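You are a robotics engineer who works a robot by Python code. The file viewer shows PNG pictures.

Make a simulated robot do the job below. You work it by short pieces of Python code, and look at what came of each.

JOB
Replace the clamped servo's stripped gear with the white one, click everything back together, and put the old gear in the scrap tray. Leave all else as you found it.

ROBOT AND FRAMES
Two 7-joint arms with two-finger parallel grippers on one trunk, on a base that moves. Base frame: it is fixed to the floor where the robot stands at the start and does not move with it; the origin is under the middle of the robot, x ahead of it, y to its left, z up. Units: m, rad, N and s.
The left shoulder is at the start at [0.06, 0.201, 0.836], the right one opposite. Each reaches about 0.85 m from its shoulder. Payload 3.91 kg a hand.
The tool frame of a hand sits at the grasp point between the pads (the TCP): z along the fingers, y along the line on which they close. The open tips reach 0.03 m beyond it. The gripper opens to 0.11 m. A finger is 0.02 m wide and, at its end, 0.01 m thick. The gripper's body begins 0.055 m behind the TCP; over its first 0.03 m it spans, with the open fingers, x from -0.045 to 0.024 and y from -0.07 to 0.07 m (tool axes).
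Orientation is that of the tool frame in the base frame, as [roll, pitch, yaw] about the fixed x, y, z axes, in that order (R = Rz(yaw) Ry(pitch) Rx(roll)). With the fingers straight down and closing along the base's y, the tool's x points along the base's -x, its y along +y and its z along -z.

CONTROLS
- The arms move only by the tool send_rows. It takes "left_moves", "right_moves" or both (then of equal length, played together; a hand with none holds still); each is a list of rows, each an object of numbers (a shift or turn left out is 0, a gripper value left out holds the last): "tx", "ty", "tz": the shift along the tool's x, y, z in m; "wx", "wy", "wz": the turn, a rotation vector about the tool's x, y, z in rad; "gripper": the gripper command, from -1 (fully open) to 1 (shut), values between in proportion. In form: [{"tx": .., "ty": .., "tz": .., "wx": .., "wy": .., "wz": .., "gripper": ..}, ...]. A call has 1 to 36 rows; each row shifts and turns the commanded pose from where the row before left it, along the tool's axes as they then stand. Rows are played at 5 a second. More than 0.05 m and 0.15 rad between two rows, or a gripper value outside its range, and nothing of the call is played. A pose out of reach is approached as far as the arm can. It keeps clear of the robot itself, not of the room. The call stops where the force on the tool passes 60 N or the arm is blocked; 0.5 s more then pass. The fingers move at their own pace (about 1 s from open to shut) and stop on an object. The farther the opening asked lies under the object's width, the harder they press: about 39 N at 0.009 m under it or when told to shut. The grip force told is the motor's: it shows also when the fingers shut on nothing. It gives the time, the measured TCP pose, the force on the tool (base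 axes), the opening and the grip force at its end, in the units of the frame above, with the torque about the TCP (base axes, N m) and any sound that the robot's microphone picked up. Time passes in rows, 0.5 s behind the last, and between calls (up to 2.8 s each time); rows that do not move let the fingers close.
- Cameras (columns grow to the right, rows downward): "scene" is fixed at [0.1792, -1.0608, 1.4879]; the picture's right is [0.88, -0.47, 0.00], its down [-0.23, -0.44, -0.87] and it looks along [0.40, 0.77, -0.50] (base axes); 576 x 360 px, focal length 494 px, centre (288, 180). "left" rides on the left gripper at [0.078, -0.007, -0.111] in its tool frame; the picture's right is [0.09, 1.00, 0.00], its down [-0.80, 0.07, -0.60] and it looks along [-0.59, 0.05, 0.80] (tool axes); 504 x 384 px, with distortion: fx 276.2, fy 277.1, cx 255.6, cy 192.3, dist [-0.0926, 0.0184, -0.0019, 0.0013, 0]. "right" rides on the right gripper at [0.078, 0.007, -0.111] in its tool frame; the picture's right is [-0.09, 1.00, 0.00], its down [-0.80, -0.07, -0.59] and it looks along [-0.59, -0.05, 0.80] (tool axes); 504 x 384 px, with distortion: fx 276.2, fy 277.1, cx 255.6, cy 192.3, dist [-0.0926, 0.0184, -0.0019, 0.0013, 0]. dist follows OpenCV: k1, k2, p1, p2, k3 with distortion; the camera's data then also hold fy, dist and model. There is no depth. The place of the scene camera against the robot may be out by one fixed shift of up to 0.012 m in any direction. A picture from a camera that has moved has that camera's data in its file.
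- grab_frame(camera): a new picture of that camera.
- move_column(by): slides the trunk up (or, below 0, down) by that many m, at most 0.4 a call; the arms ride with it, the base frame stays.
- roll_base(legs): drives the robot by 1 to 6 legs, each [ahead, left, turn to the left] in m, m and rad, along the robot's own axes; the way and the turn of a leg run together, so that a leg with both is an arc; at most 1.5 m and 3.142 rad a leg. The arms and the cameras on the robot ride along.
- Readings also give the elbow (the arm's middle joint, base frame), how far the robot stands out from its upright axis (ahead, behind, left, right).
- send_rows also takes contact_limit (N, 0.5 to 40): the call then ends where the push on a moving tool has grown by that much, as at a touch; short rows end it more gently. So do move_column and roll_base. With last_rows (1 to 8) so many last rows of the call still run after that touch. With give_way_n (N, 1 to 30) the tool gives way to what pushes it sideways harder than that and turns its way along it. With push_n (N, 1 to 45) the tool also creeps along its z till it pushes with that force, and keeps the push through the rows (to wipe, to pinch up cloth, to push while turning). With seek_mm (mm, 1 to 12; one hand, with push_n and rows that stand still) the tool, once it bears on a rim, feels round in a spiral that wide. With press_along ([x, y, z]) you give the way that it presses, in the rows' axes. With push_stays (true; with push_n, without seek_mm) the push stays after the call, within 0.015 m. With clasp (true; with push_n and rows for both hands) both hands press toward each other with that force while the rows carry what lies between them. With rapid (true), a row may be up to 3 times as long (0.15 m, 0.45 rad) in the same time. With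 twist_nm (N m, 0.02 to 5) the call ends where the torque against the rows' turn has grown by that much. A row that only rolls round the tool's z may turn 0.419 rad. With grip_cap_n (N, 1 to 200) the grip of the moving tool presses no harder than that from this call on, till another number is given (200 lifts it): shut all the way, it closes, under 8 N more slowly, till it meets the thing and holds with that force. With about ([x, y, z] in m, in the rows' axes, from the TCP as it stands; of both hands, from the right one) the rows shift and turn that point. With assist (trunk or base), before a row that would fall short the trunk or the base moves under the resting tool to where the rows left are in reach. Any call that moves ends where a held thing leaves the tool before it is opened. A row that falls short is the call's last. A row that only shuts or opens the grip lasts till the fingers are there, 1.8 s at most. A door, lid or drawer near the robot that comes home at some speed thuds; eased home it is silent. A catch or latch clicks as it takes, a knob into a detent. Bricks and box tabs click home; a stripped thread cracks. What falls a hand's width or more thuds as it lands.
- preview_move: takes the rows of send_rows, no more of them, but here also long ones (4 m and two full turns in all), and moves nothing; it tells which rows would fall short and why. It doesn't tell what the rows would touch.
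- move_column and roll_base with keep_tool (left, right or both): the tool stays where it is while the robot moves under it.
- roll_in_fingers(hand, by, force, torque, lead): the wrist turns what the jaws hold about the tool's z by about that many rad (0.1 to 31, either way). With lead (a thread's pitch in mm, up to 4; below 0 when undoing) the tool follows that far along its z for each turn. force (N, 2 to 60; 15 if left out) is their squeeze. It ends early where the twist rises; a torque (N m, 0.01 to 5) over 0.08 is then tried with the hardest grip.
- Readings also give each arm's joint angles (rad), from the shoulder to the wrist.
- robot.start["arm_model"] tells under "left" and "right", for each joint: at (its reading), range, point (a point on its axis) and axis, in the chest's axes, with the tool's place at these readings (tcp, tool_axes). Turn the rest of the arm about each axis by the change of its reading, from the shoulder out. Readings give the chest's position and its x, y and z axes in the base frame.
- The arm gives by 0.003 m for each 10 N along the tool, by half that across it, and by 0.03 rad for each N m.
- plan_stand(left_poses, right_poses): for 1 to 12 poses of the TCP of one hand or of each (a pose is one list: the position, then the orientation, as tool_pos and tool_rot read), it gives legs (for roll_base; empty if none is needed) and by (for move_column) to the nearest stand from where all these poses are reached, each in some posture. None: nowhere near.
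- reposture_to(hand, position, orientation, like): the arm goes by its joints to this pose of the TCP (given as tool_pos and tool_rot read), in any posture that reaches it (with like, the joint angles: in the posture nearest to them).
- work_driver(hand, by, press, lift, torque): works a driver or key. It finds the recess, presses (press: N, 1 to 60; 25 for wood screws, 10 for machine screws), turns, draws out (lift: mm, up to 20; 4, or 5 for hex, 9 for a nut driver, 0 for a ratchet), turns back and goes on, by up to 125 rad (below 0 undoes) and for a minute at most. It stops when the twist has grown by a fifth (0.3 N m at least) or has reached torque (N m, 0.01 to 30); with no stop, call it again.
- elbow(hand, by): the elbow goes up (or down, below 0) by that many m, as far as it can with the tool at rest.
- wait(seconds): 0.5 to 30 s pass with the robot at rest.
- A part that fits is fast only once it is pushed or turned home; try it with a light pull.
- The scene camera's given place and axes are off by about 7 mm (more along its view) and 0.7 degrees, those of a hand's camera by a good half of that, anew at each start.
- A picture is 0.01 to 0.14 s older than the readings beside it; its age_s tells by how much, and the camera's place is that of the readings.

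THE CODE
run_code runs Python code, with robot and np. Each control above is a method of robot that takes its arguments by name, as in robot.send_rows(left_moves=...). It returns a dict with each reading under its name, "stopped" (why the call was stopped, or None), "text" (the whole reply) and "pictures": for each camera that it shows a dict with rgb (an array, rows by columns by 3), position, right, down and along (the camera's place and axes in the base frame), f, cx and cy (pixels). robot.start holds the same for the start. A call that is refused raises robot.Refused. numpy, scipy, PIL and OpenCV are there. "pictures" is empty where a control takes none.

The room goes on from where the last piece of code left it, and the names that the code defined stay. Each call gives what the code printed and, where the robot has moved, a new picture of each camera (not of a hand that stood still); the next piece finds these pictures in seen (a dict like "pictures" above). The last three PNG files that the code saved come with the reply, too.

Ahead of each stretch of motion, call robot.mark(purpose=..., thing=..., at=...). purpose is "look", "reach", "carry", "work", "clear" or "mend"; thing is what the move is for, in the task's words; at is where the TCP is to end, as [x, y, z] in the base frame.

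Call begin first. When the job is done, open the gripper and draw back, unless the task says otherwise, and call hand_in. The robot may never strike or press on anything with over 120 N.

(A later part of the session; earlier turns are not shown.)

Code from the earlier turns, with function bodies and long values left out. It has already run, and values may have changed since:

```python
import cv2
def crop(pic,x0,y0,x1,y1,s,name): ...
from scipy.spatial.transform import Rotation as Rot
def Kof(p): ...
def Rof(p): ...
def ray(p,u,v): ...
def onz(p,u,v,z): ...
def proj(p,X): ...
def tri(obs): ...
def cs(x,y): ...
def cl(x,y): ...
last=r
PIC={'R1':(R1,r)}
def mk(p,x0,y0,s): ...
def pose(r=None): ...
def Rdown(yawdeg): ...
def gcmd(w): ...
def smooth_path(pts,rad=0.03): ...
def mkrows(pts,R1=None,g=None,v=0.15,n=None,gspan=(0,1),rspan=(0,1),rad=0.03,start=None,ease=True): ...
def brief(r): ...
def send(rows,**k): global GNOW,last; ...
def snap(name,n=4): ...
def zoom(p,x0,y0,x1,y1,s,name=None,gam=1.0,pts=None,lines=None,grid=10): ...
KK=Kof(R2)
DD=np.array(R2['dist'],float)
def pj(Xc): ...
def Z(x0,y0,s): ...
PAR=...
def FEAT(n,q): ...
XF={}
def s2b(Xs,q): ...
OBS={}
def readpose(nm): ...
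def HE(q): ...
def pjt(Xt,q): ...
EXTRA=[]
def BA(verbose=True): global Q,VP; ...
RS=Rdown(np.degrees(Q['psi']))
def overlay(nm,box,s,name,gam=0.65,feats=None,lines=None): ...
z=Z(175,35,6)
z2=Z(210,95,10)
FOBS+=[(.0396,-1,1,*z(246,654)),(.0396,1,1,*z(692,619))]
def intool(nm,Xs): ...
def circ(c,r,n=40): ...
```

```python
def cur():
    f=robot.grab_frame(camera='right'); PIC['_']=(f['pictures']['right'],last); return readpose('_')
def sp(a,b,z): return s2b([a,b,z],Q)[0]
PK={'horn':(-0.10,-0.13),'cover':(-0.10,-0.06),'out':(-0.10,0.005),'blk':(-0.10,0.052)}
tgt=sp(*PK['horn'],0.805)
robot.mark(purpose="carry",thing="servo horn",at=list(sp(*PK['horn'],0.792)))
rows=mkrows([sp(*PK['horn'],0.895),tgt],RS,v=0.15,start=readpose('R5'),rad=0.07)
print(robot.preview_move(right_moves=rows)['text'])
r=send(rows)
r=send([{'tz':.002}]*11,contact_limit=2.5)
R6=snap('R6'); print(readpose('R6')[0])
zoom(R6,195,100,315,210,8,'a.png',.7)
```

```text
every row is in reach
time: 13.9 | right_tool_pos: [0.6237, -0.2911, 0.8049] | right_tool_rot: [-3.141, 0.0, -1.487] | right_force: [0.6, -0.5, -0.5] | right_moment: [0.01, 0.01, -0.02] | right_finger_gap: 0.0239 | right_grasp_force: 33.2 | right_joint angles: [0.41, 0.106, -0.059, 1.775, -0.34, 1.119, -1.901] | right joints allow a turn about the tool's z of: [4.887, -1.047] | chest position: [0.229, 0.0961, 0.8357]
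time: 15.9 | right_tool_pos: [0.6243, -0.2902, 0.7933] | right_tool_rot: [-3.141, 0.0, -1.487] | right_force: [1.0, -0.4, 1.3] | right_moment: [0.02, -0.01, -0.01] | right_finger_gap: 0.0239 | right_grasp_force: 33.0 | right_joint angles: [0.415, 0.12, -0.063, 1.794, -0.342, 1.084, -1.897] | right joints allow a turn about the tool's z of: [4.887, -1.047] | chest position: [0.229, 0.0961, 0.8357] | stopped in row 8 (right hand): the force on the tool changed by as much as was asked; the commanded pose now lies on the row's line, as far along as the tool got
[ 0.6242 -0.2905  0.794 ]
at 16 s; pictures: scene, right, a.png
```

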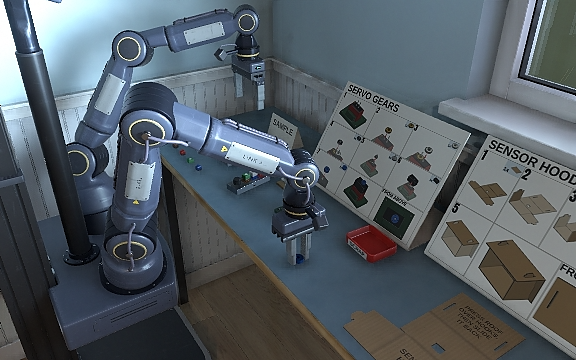

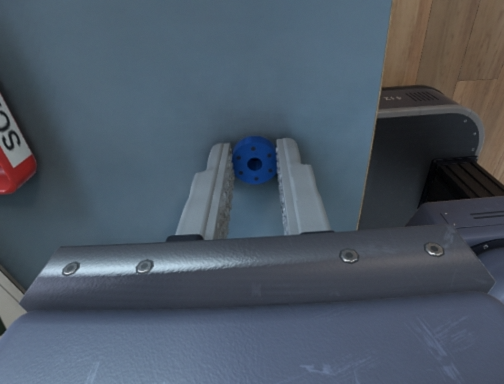

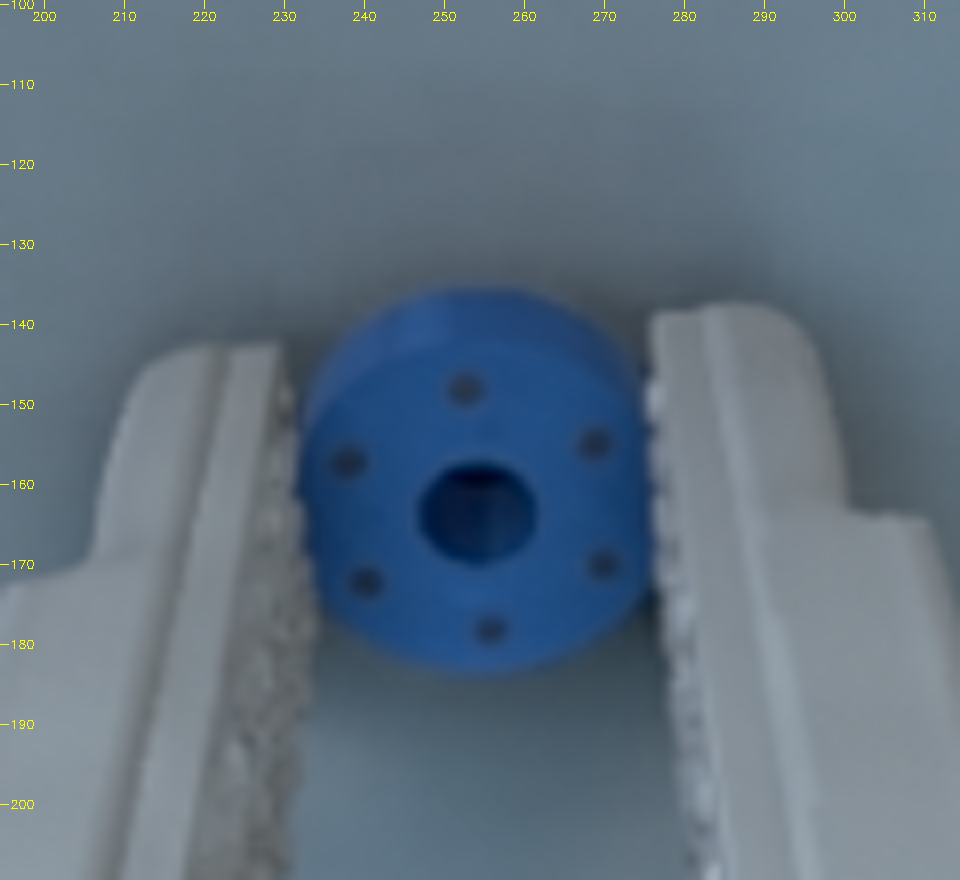

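```python
PARK={'horn':readpose('R6')}
robot.mark(purpose="clear",thing="servo horn",at=list(PARK['horn'][0]))
r=send([{'gripper':gcmd(0.036)}])
R7=snap('R7',2)
tgt=sp(0,Q['b0'],0.853)
robot.mark(purpose="reach",thing="servo cover",at=list(tgt))
st=readpose('R6')
rows=mkrows([st[0]+[0,0,0.05],sp(-0.055,-0.05,0.912),sp(0,Q['b0'],0.912),tgt],RS,g=gcmd(0.052),gspan=(0.15,0.5),v=0.13,start=st,rad=0.03)
r=send(rows);print(tgt)
R8=snap('R8'); print(readpose('R8')[0])
overlay('R8',(170,35,330,235),6,'a.png',feats=['s--','s+-','b+-','b--','c--','c+-'])
zoom(R8,170,35,330,235,6,'b.png',.65)
zoom(R7,195,100,315,210,8,'c.png',.7)
```

```text
time: 16.6 | right_tool_pos: [0.6243, -0.2903, 0.7933] | right_tool_rot: [3.14, 0.002, -1.487] | right_force: [-1.0, -0.5, -0.8] | right_mean force: [0.22, -0.09, 0.04] | right_moment: [0.0, -0.02, 0.02] | right_finger_gap: 0.0359 | right_grasp_force: 0.0 | right_joint angles: [0.415, 0.122, -0.065, 1.792, -0.342, 1.086, -1.899] | right joints allow a turn about the tool's z of: [4.887, -1.047] | chest position: [0.229, 0.0961, 0.8357]
time: 19.5 | right_tool_pos: [0.7122, -0.1467, 0.8527] | right_tool_rot: [3.137, -0.003, -1.487] | right_force: [0.1, 0.9, 0.4] | right_moment: [-0.01, -0.03, 0.01] | right_finger_gap: 0.0517 | right_grasp_force: 0.1 | right_joint angles: [0.117, 0.304, 0.138, 1.545, -0.407, 1.326, -1.436] | right joints allow a turn about the tool's z of: [5.585, -1.571] | chest position: [0.2292, 0.0963, 0.8357]
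[ 0.7126 -0.1451  0.853 ]
[ 0.7124 -0.1459  0.8526]
at 19 s; pictures: scene, right, a.png, b.png, c.png
```

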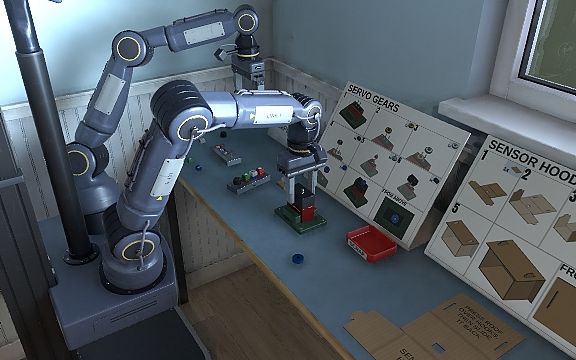

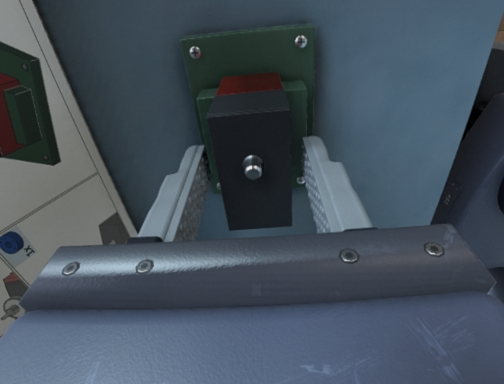

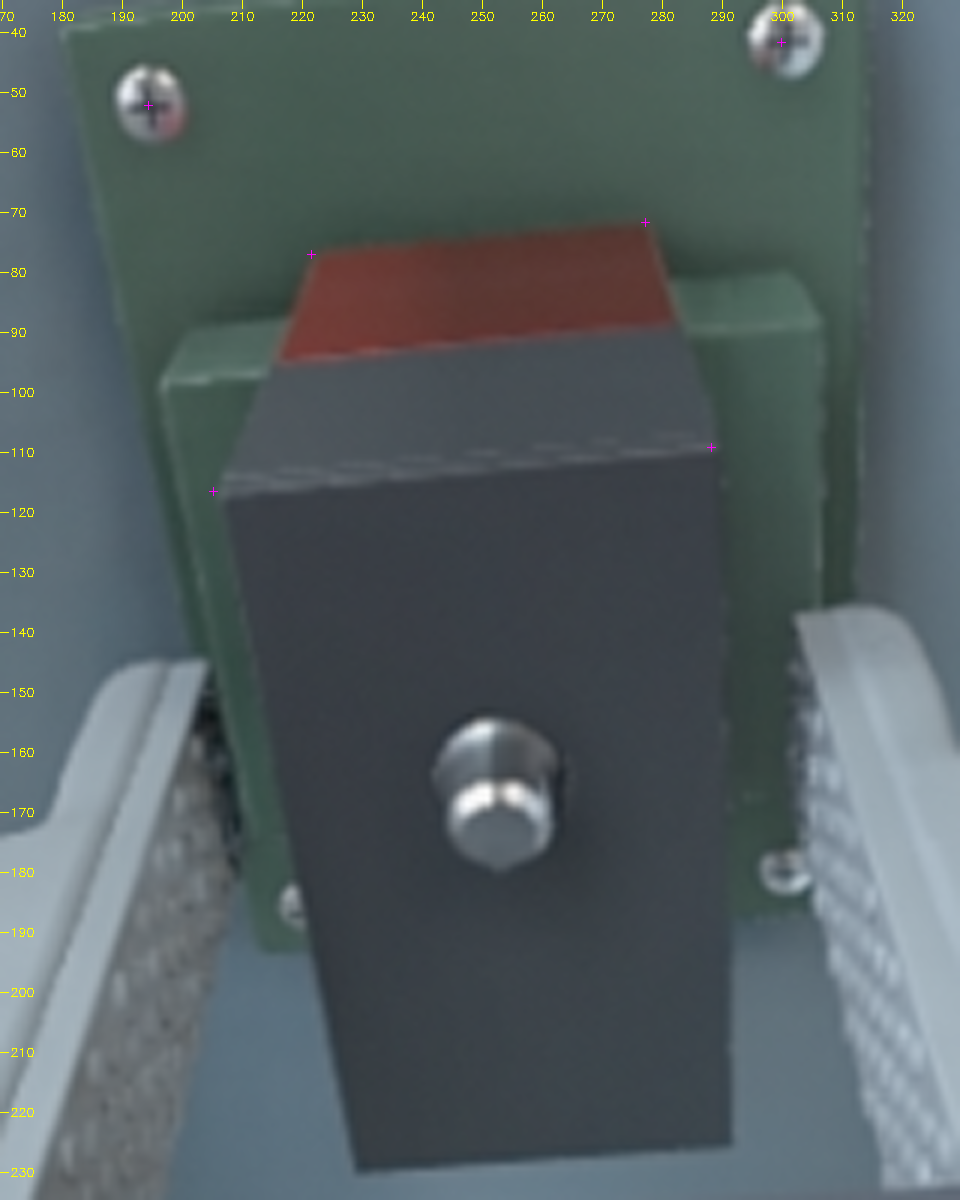

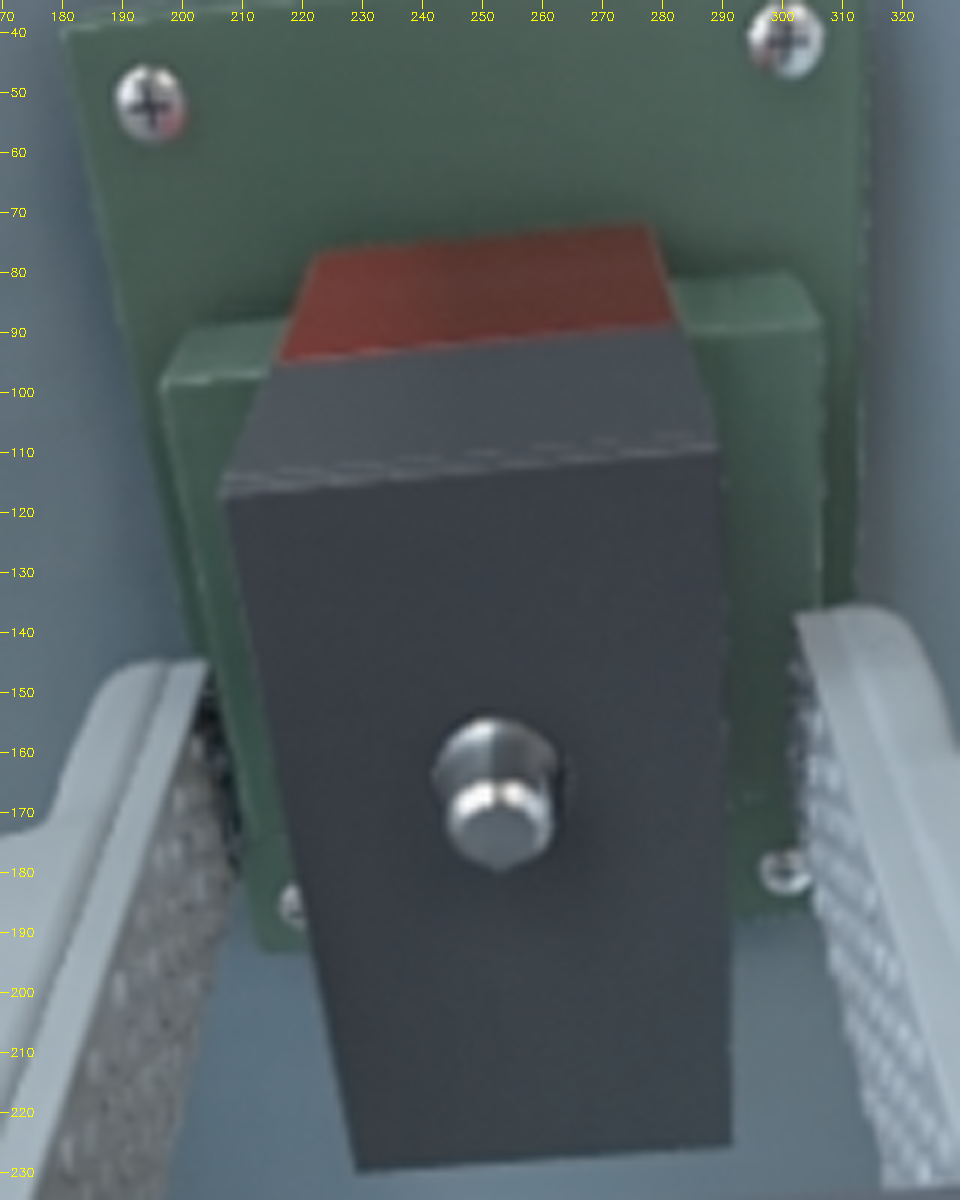

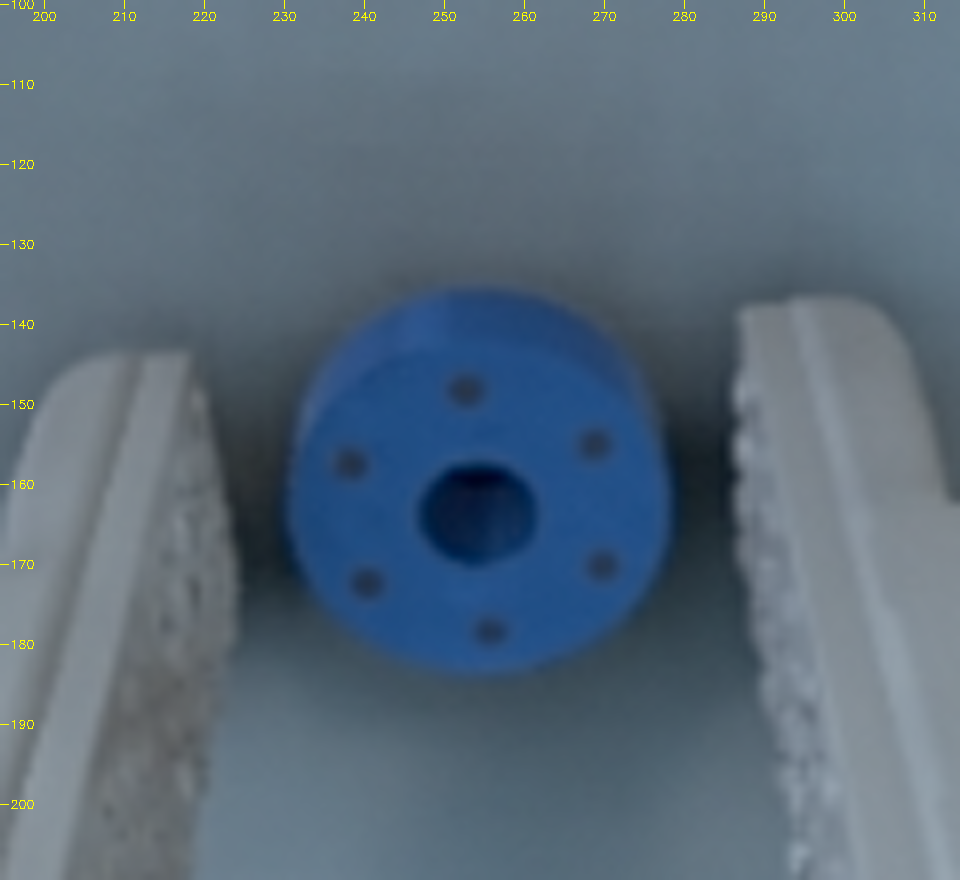

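```python
z=Z(170,35,6)
OBS['R8']={'s+-':z(151,104),'s--':z(786,39),'s-+':z(786,871),'c+-':z(217,492),'c--':z(721,447),'c-+':z(734,1145),'c++':z(356,1174),'m+-':z(271,365),'m--':z(683,323),'b+-':z(316,253),'b--':z(651,220)}
z=Z(175,35,6)
OBS['R4']={'s+-':z(175,134),'s--':z(729,80),'c+-':z(248,470),'c--':z(661,432),'c++':z(352,1058),'m+-':z(285,364),'m--':z(634,329),'b+-':z(319,265),'b--':z(613,237),
 'd0':z(487,863),'d1':z(571,814),'d2':z(565,722),'d3':z(468,682),'d4':z(382,737),'d5':z(394,827)}
BA()
off=intool('R8',[0,Q['b0'],0.836])[0];print(off)
r=send([{'ty':float(off[1]),'gripper':gcmd(0.041)},{'gripper':1.0},{}])
R9=snap('R9');print(readpose('R9')[0])
assert np.linalg.norm(r['right_force'])<5
robot.mark(purpose="work",thing="servo cover",at=list(sp(0,Q['b0'],0.905)))
r=send([{'tz':-d} for d in (.001,.002,.002,.003,.003,.003,.004,.004)+(.005,)*6],contact_limit=38)
R10=snap('R10'); print(readpose('R10')[0])
zoom(R9,170,25,330,235,5,'a.png',.65)
zoom(R10,170,25,330,235,5,'b.png',.65)
zoom(robot.grab_frame(camera='scene')['pictures']['scene'],270,140,340,240,10,'c.png',.7)
```

```text
R1 rms 0.28 {'c+-': (np.float64(0.8), np.float64(0.4))}
R2 rms 0.19 {'c--': (np.float64(-0.6), np.float64(0.3))}
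R3 rms 0.12 {}
R8 rms 0.17 {}
R4 rms 0.16 {}
fing [-0.7 -0.3  0.  -0.   0.2 -0.1  0.2 -0.3  0.4  0.1 -0.2  0.2 -0.1  0.1
  0.2 -0.1]
hx=-3.0(0.3) hy=0.9(0.2) hz=1.2(2.5) hrx=1.9(1.0) hry=3.3(1.7) hrz=0.5(1.6) ztip=27.2(2.4) fw=9.7(0.1) taper=7.2(3.0) goff=0.6(0.2) X=713.0(0.3) Y=-153.2(0.4) psi=85.5(1.9) b0=7.9(0.1) sa=32.8(0.2) sb=50.7(0.2) zs=776.3(2.7) ca=18.1(0.1) cb=33.9(0.1) zc=847.1(2.5) zm=816.2(2.6) zb=775.8(2.7) zh=859.0(2.5) rd=9.4(0.0) ad=-0.5(2.5)
R1 [ 0.6079 -0.1352  0.9995] [-0.3 -0.3 -0.1 -0.1  0.6  0.2]
R2 [ 0.7099 -0.1537  0.9445] [-0.3 -0.2 -0.5  0.5  0.5  0.2]
R3 [ 0.712  -0.153   0.8784] [-0.   0.3  0.4  0.6 -0.3 -0.1]
R8 [ 0.7127 -0.1457  0.8524] [ 0.3  0.1 -0.2  0.1  0.4 -0.5]
R4 [ 0.7131 -0.1536  0.8784] [ 0.2  0.1  0.4 -0.1 -0.7  0. ]
[-0.0005  0.0003  0.0164]
time: 20.8 | right_tool_pos: [0.7142, -0.1456, 0.8516] | right_tool_rot: [3.141, -0.005, -1.488] | right_force: [-0.3, 0.3, 0.3] | right_mean force: [0.29, -0.09, -0.05] | right_moment: [0.02, -0.04, 0.0] | right_finger_gap: 0.0359 | right_grasp_force: 33.0 | right_joint angles: [0.113, 0.3, 0.138, 1.548, -0.408, 1.323, -1.433] | right joints allow a turn about the tool's z of: [5.585, -1.571] | chest position: [0.2292, 0.0963, 0.8357]
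[ 0.7132 -0.1448  0.8523]
time: 24.0 | right_tool_pos: [0.7123, -0.145, 0.9035] | right_tool_rot: [3.141, -0.005, -1.488] | right_force: [0.3, -0.1, 0.1] | right_moment: [0.04, -0.01, 0.06] | right_finger_gap: 0.0359 | right_grasp_force: 33.4 | right_joint angles: [0.08, 0.271, 0.155, 1.426, -0.396, 1.48, -1.447] | right joints allow a turn about the tool's z of: [4.538, -1.571] | chest position: [0.2292, 0.0963, 0.8357] | heard: pop
[ 0.7121 -0.1454  0.9036]
at 24 s; pictures: scene, right, a.png, b.png, c.png
```

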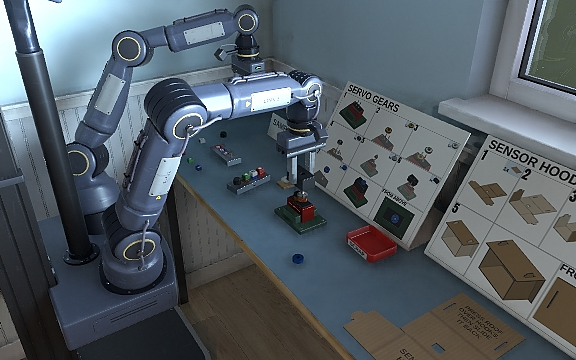

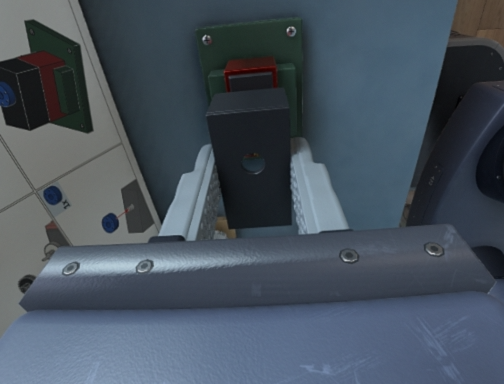

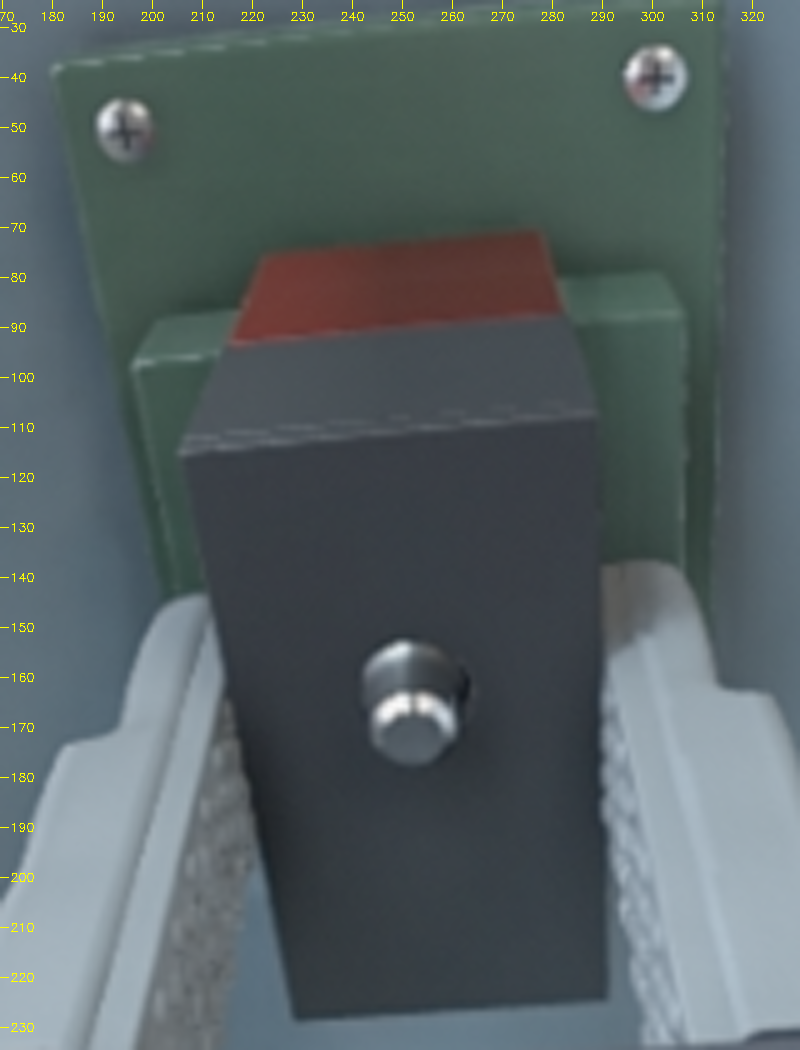

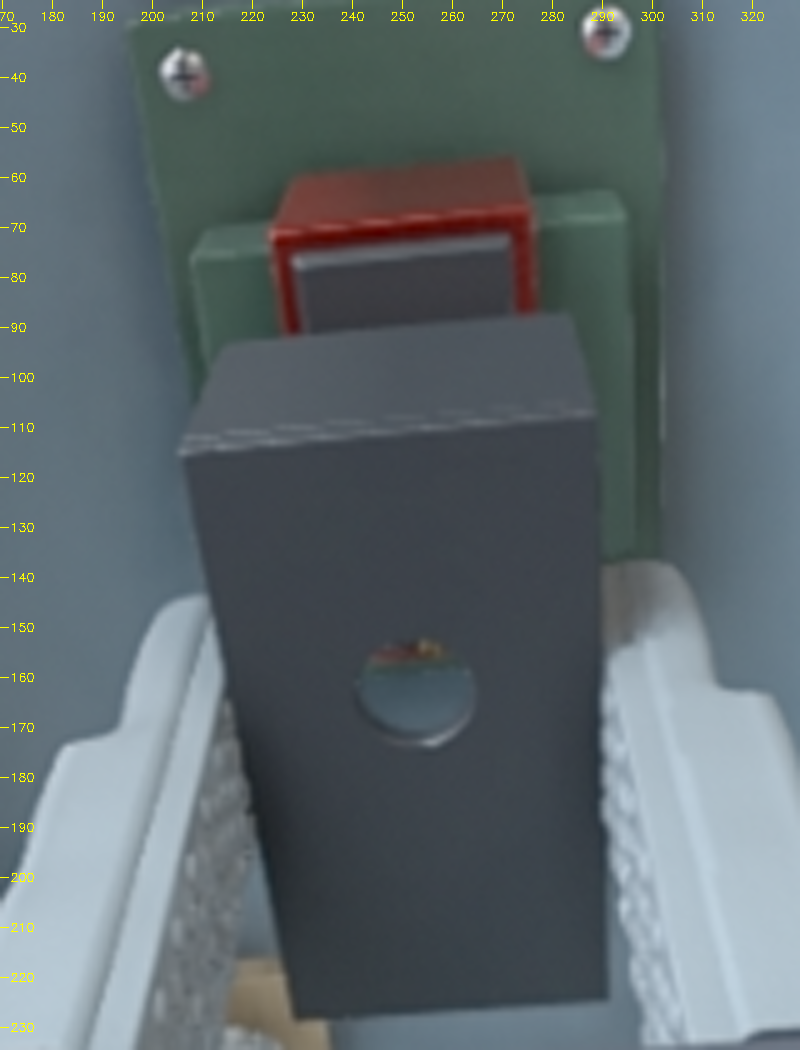

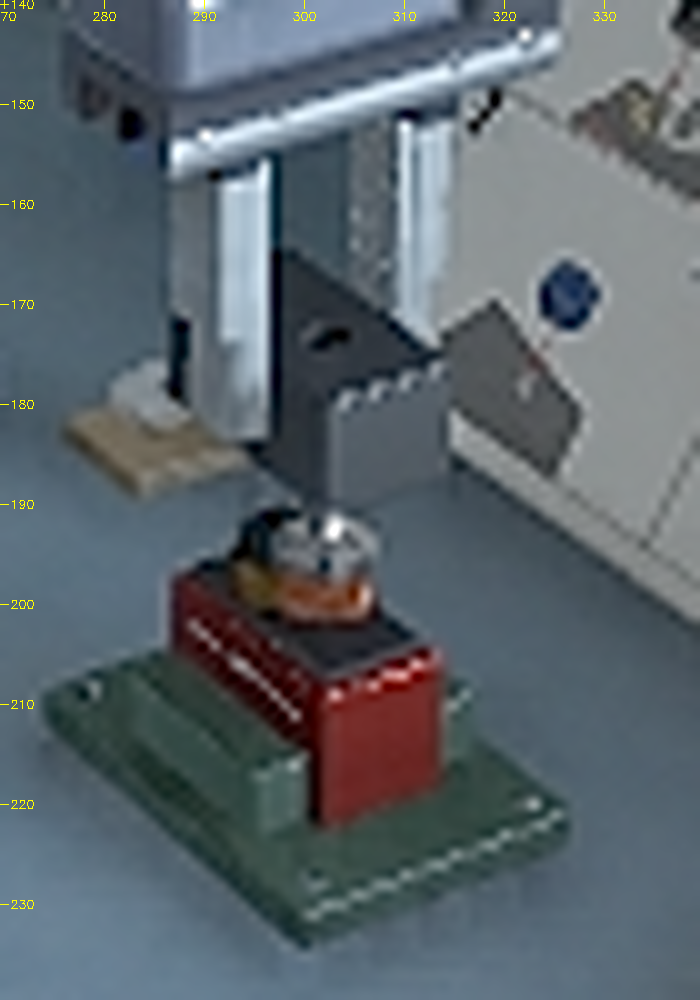

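```python
tgt=sp(*PK['cover'],0.809)
robot.mark(purpose="carry",thing="servo cover",at=list(sp(*PK['cover'],0.8026)))
rows=mkrows([sp(*PK['cover'],0.908),tgt],RS,v=0.13,start=readpose('R10'),rad=0.06)
r=send(rows)
r=send([{'tz':.002}]*6,contact_limit=2.5)
R11=snap('R11'); print(readpose('R11')[0])
zoom(R11,170,55,330,240,5,'a.png',.7)
```

```text
time: 26.2 | right_tool_pos: [0.6186, -0.222, 0.8101] | right_tool_rot: [3.141, -0.005, -1.49] | right_force: [0.3, -0.3, -0.9] | right_moment: [-0.02, 0.01, 0.01] | right_finger_gap: 0.0359 | right_grasp_force: 33.4 | right_joint angles: [0.274, 0.061, 0.012, 1.892, -0.382, 1.122, -1.665] | right joints allow a turn about the tool's z of: [4.712, -1.222] | chest position: [0.229, 0.0962, 0.8357]
time: 28.0 | right_tool_pos: [0.6174, -0.2216, 0.8006] | right_tool_rot: [3.141, -0.005, -1.488] | right_force: [0.0, 0.2, -0.7] | right_moment: [-0.04, -0.05, -0.01] | right_finger_gap: 0.0359 | right_grasp_force: 32.7 | right_joint angles: [0.281, 0.073, 0.007, 1.909, -0.387, 1.091, -1.663] | right joints allow a turn about the tool's z of: [4.712, -1.222] | chest position: [0.229, 0.0962, 0.8357] | stopped in row 6 (right hand): the force on the tool changed by as much as was asked; the commanded pose now lies on the row's line, as far along as the tool got
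[ 0.618  -0.2213  0.801 ]
at 28 s; pictures: scene, right, a.png
```

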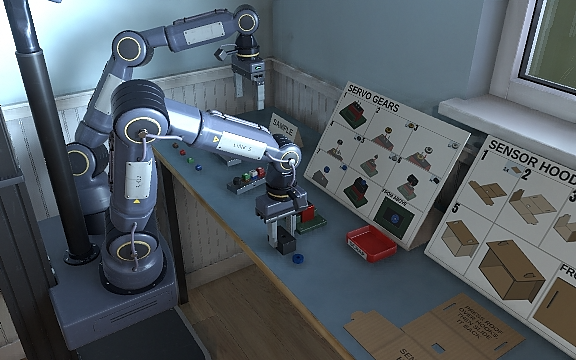

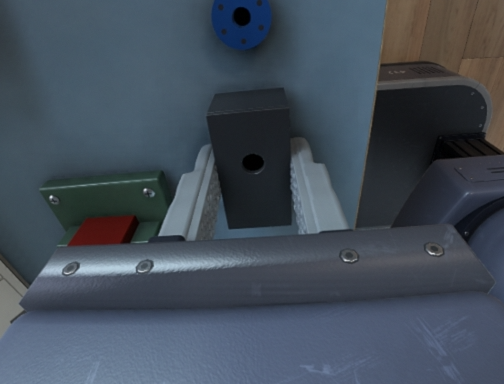

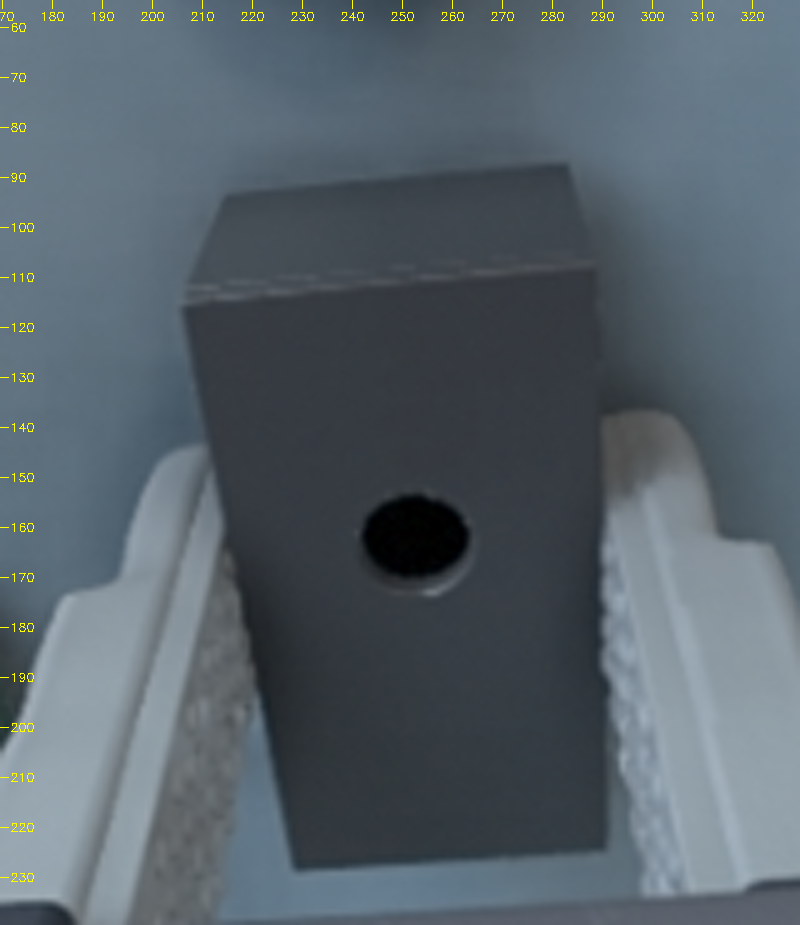

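```python
PARK['cover']=readpose('R11')
robot.mark(purpose="clear",thing="servo cover",at=list(PARK['cover'][0]))
r=send([{'gripper':gcmd(0.05)}])
R12=snap('R12',2)
tgt=sp(0,0,0.882)
robot.mark(purpose="reach",thing="servo output gear",at=list(tgt))
st=readpose('R11')
rows=mkrows([st[0]+[0,0,0.065],sp(-0.055,-0.03,0.904),sp(0,0,0.904),tgt],RS,g=gcmd(0.042),gspan=(0.55,0.9),v=0.12,start=st,rad=0.025)
r=send(rows);print(tgt)
R13=snap('R13'); print(readpose('R13')[0])
overlay('R13',(175,35,325,215),6,'a.png',feats=['s--','s+-','b+-','b--','m--','m+-','m++','m-+'])
zoom(R13,175,35,325,215,6,'b.png',.65)
zoom(R13,215,100,295,190,12,'c.png',.65)
```

```text
time: 28.5 | right_tool_pos: [0.6174, -0.2217, 0.8007] | right_tool_rot: [3.139, -0.005, -1.488] | right_force: [-0.1, -0.9, 0.1] | right_mean force: [0.3, -0.16, -0.47] | right_moment: [0.0, 0.02, 0.03] | right_finger_gap: 0.0501 | right_grasp_force: 0.1 | right_joint angles: [0.281, 0.073, 0.007, 1.908, -0.386, 1.093, -1.663] | right joints allow a turn about the tool's z of: [4.712, -1.222] | chest position: [0.229, 0.0962, 0.8357]
time: 30.9 | right_tool_pos: [0.7136, -0.1529, 0.8816] | right_tool_rot: [-3.14, -0.001, -1.489] | right_force: [0.0, 0.4, -0.1] | right_moment: [0.01, -0.01, 0.0] | right_finger_gap: 0.0417 | right_grasp_force: 0.1 | right_joint angles: [0.103, 0.279, 0.131, 1.475, -0.393, 1.407, -1.468] | right joints allow a turn about the tool's z of: [4.712, -1.571] | chest position: [0.2292, 0.0963, 0.8357]
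[ 0.713  -0.1532  0.882 ]
[ 0.7135 -0.1528  0.8819]
at 31 s; pictures: scene, right, a.png, b.png, c.png
```

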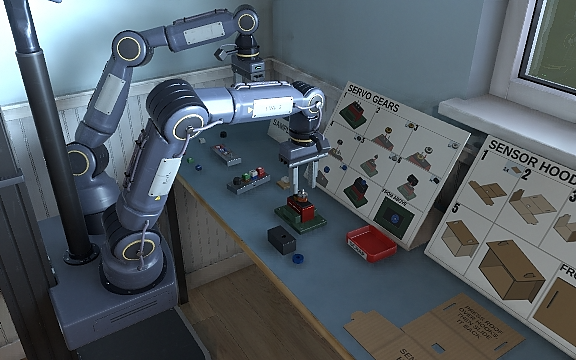

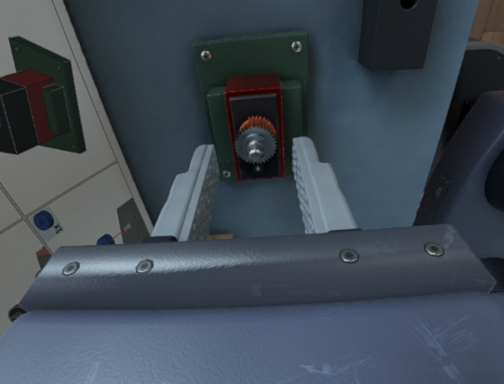

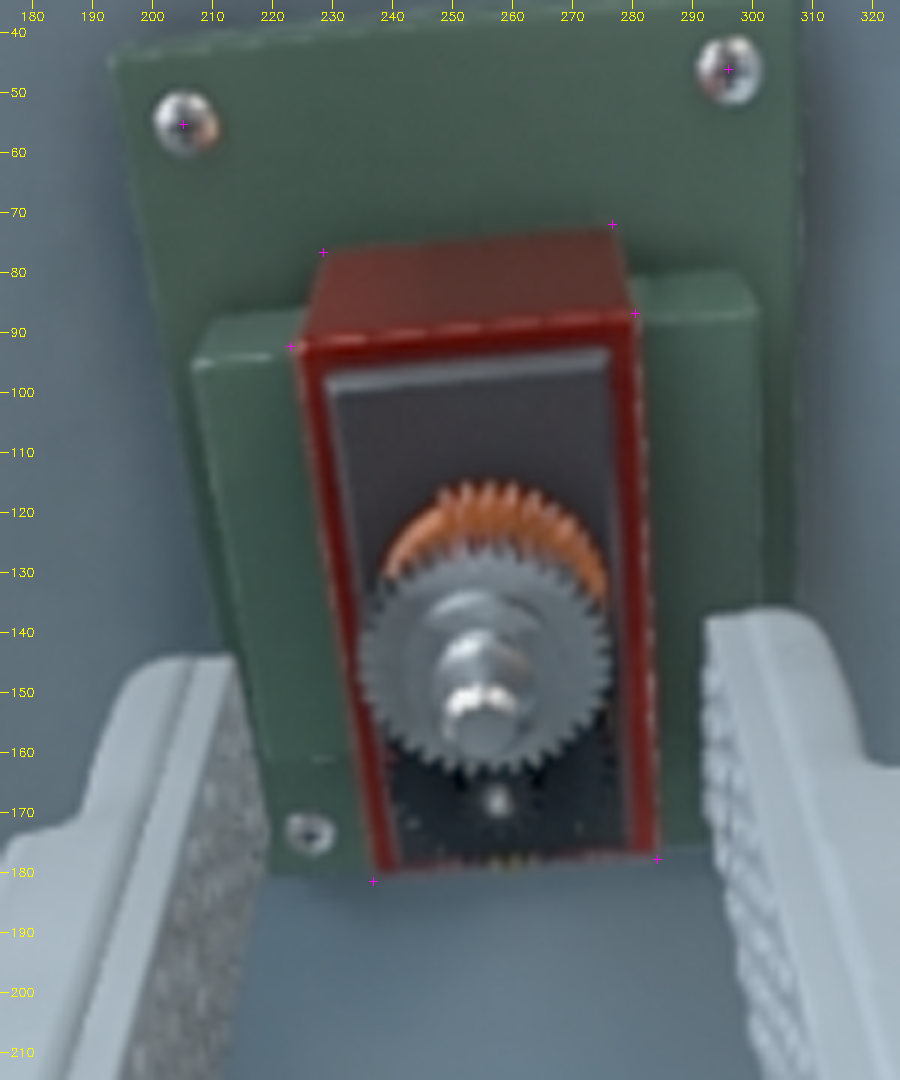

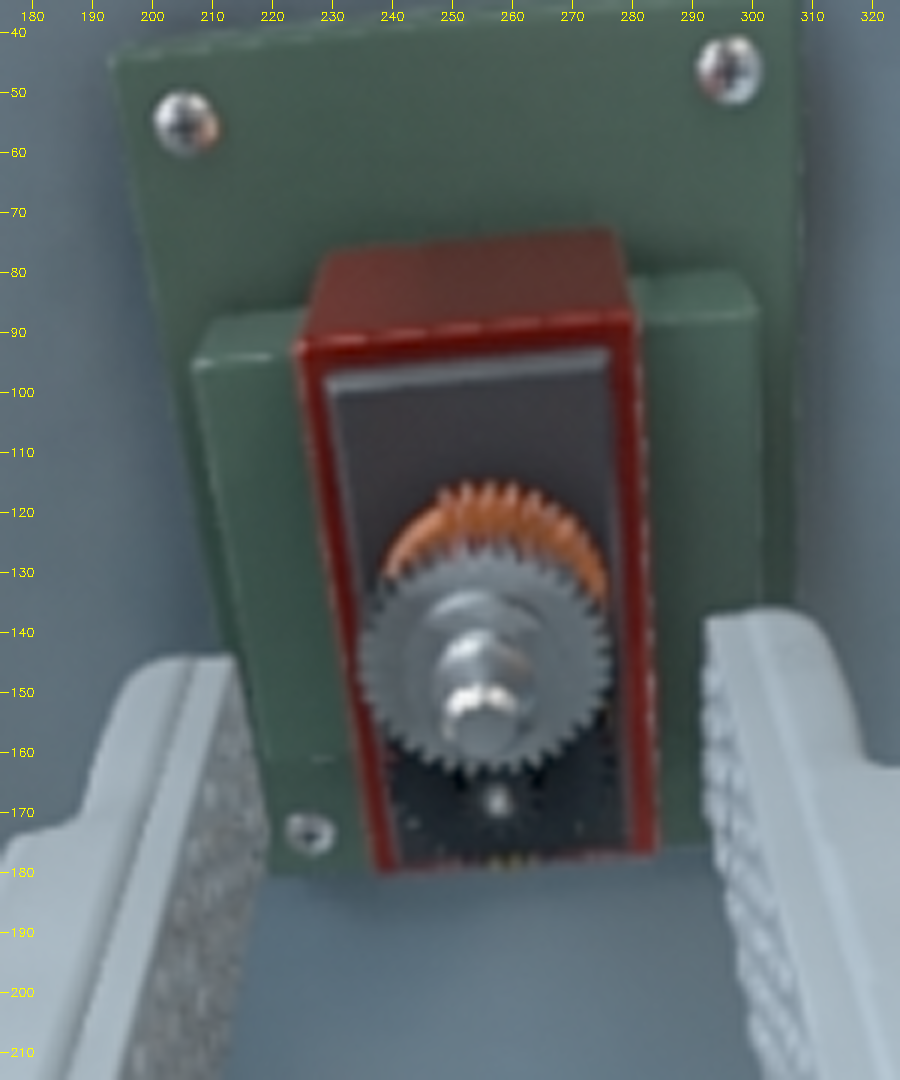

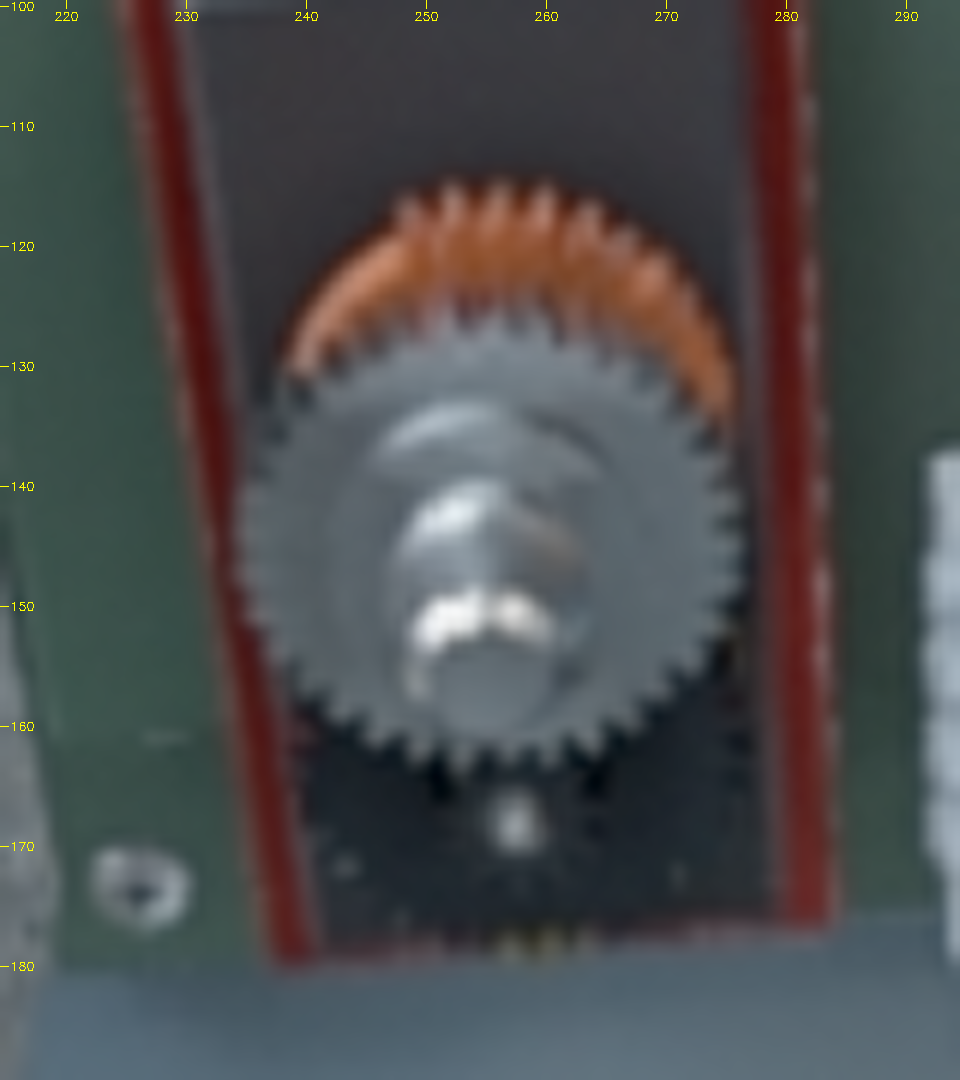

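```python
PAR.update({'ra':(.0178,1),'rb':(.0336,1),'zr':(.816,.001),'ka':(.0145,1),'kb':(.03,1),'zk':(.82,.004)})
def FEAT(n,q):
    k=n[0]
    if k in 'scmbrk' and n[1] in '+-':
        sx=1 if n[1]=='+' else -1; sy=1 if n[2]=='+' else -1
        kk={'s':'s','c':'c','m':'c','b':'r','r':'r','k':'k'}[k]
        return [sx*q[kk+'a'],q['b0']+sy*q[kk+'b'],q['z'+k]]
    if k=='d':
        a=q['ad']+np.radians(90+60*int(n[1])); return [q['rd']*np.cos(a),q['rd']*np.sin(a),q['zh']]
    return XF[n](q)
EXTRA[:]=[lambda q,vp:((q['ra']-q['ka'])-(q['rb']-q['kb']))/.0002]
z=Z(175,35,6)
OBS['R13']={'s+-':z(186,123),'s--':z(729,70),'s++':z(310,833),'b+-':z(328,251),'b--':z(613,227),'r+-':z(293,342),'r--':z(637,310),'r++':z(375,876),'r-+':z(657,854),'k+-':z(327,394),'k--':z(609,367)}
z=Z(170,25,5)
OBS['R9']={'s+-':z(126,131),'s--':z(656,77),'c+-':z(177,455),'c--':z(599,413),'c-+':z(609,999),'c++':z(294,1022),'m+-':z(224,347),'m--':z(567,312),'b+-':z(262,255),'b--':z(543,229)}
OBS['R10']={'s+-':z(184,74),'s--':z(606,32),'b+-':z(291,177),'b--':z(519,157),'r+-':z(269,230),'r--':z(534,205),'k+-':z(294,269),'k--':z(510,248)}
BA()
def vray(nm,u,v):
    t,Rt=VP.get(nm) or readpose(nm);h,Rh=HE(Q)
    x=cv2.undistortPointsIter(np.array([[[u,v]]],float),KK,DD,None,None,(3,50,1e-9))[0,0]
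    d=(Rt*Rh).apply([x[0],x[1],1.]);return t+Rt.apply(h),d/np.linalg.norm(d)
def b2s(X): return Rot.from_euler('z',-Q['psi']).apply(np.array(X)-[Q['X'],Q['Y'],0])
def vz(nm,u,v,zz):
    o,d=vray(nm,u,v);return b2s(o+d*(zz-o[2])/d[2])
def vb(nm,u,v,b):
    o,d=vray(nm,u,v);o2=b2s(o);d2=b2s(o+d)-o2;return o2+d2*(b-o2[1])/d2[1]
def fitcirc(nm,pts,zz):
    Pn=np.array([vz(nm,*p,zz)[:2] for p in pts]);A=np.c_[2*Pn,np.ones(len(Pn))];s=np.linalg.lstsq(A,(Pn**2).sum(1),rcond=None)[0]
    return s[:2]*1000,np.sqrt(s[2]+s[0]**2+s[1]**2)*1000,np.degrees(np.arctan2(*(Pn-s[:2]).T[::-1])).round(1)
z=Z(215,100,12)
tips=[z(*p) for p in [(742,575),(738,613),(725,651),(703,688),(672,718),(634,742),(593,760),(549,771),(505,775),(461,774),(417,766),(375,751),(338,730),(306,703),(234,560),(236,522),(246,484),(738,537),(730,497)]]
for zz in (.834,.837,.84,.843): print(zz,fitcirc('R13',tips,zz))
print('shaft top',vb('R13',*z(488,690),0))
for b in (.015,.016,.017):print('pin top',vb('R13',*z(516,835),b))
L=[s2b(circ([0,0,zz],rr),Q) for zz,rr in [(.854,.003),(.839,.0127),(.844,.0065),(.825,.0127)]]
overlay('R13',(215,100,295,190),12,'a.png',feats=[],lines=L)
```

```text
R1 rms 0.29 {'c+-': (np.float64(0.8), np.float64(0.4)), 'm-+': (np.float64(-0.6), np.float64(-0.5))}
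R2 rms 0.2 {'c--': (np.float64(-0.6), np.float64(0.3))}
R3 rms 0.12 {}
R8 rms 0.16 {}
R4 rms 0.15 {}
R13 rms 0.18 {}
R9 rms 0.24 {'c+-': (np.float64(0.4), np.float64(-0.7))}
R10 rms 0.18 {}
fing [-0.7 -0.3  0.  -0.   0.2 -0.1  0.2 -0.3  0.4  0.1 -0.2  0.2 -0.1  0.1
  0.2 -0.1]
hx=-3.0(0.3) hy=0.9(0.2) hz=0.3(1.2) hrx=1.8(0.9) hry=3.2(1.7) hrz=0.5(1.6) ztip=26.4(1.2) fw=9.7(0.1) taper=7.2(3.0) goff=0.6(0.2) X=713.1(0.2) Y=-153.2(0.3) psi=85.3(1.8) b0=7.9(0.1) sa=32.8(0.2) sb=50.7(0.2) zs=777.2(1.1) ca=18.1(0.1) cb=33.9(0.1) zc=847.9(1.0) zm=816.8(1.0) zb=776.9(1.2) zh=859.8(1.0) rd=9.4(0.0) ad=-0.4(2.5) ra=18.2(0.1) rb=34.0(0.2) zr=815.7(0.9) ka=14.5(0.1) kb=30.3(0.2) zk=822.7(1.2)
R1 [ 0.6079 -0.1353  0.9995] [-0.3 -0.3 -0.1 -0.1  0.6  0.2]
R2 [ 0.7099 -0.1538  0.9445] [-0.2 -0.3 -0.5  0.4  0.4  0.1]
R3 [ 0.712  -0.1531  0.8784] [ 0.1  0.2  0.3  0.5 -0.3 -0.2]
R8 [ 0.7128 -0.1458  0.8523] [ 0.4  0.1 -0.3 -0.   0.3 -0.6]
R4 [ 0.7132 -0.1536  0.8784] [ 0.3  0.1  0.3 -0.2 -0.7 -0. ]
R13 [ 0.7138 -0.1529  0.882 ] [ 0.3 -0.1  0.1 -0.2 -0.1  0.4]
R9 [ 0.7126 -0.1451  0.8524] [-0.6 -0.2  0.1  0.3  0.1 -0.4]
R10 [ 0.7121 -0.1448  0.9037] [-0.1  0.6  0.1  0.2  0.3  0.2]
0.834 (array([0.4759, 4.8238]), np.float64(13.480834718210522), array([ 170.8,  161.2,  151.3,  140.8,  130.6,  120. ,  109.4,   98.6,
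         88.1,   77.5,   66.8,   56.1,   45.8,   35.5,   -4.8,  -14.2,
        -23.8, -179.6, -169.2]))
0.837 (array([0.3275, 3.3202]), np.float64(13.226706659405313), array([ 170.8,  161.2,  151.3,  140.8,  130.6,  120. ,  109.4,   98.6,
         88.1,   77.5,   66.8,   56.1,   45.8,   35.5,   -4.8,  -14.2,
        -23.8, -179.6, -169.2]))
0.84 (array([0.1792, 1.8167]), np.float64(12.972578600600098), array([ 170.8,  161.2,  151.3,  140.8,  130.6,  120. ,  109.4,   98.6,
         88.1,   77.5,   66.8,   56.1,   45.8,   35.5,   -4.8,  -14.2,
        -23.8, -179.6, -169.2]))
0.843 (array([0.0308, 0.3131]), np.float64(12.718450541794887), array([ 170.8,  161.2,  151.3,  140.8,  130.6,  120. ,  109.4,   98.6,
         88.1,   77.5,   66.8,   56.1,   45.8,   35.5,   -4.8,  -14.2,
        -23.8, -179.6, -169.2]))
shaft top [0.0001 0.     0.857 ]
pin top [0.0001 0.015  0.8455]
pin top [0.0002 0.016  0.8438]
pin top [0.0002 0.017  0.8422]
at 31 s; pictures: a.png
```

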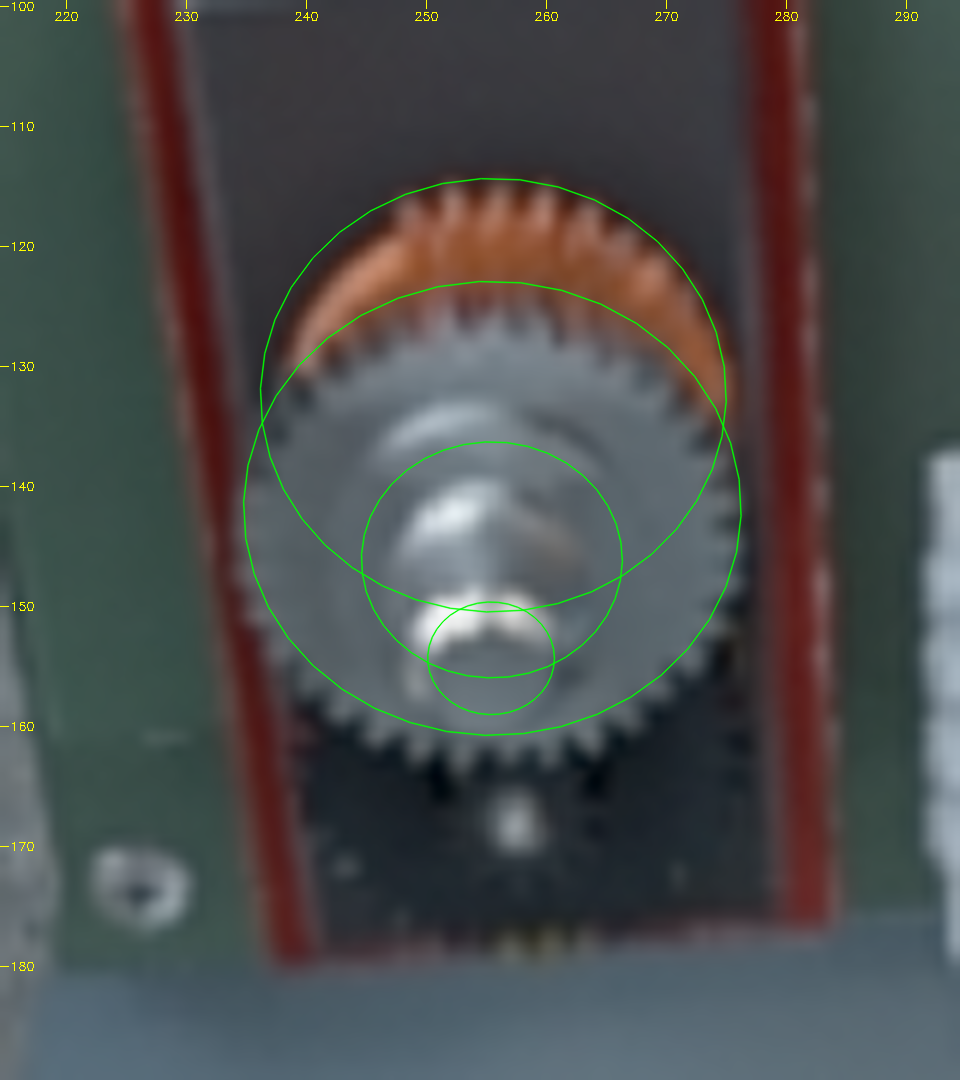

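```python
PAR['hz']=(Q['hz'],1e-5)
tgt=sp(0,0,0.8734)
robot.mark(purpose="reach",thing="servo output gear",at=list(tgt))
rows=mkrows([tgt],RS,g=gcmd(0.015),n=3,start=VP['R13'])
r=send(rows+[{'gripper':1.0},{}],grip_cap_n=20)
R14=snap('R14'); print(readpose('R14')[0],tgt)
zoom(R14,175,35,325,215,6,'a.png',.65)
```

```text
time: 33.2 | right_tool_pos: [0.7134, -0.1524, 0.8708] | right_tool_rot: [3.14, 0.011, -1.479] | right_force: [-0.5, -0.4, -0.2] | right_mean force: [0.15, 0.19, 0.0] | right_moment: [-0.02, -0.02, 0.0] | right_finger_gap: 0.0088 | right_grasp_force: 23.3 | right_joint angles: [0.115, 0.283, 0.129, 1.496, -0.386, 1.382, -1.48] | right joints allow a turn about the tool's z of: [4.712, -1.571] | chest position: [0.2292, 0.0963, 0.8357]
[ 0.7138 -0.1528  0.872 ] [ 0.7131 -0.1532  0.8734]
at 33 s; pictures: scene, right, a.png
```

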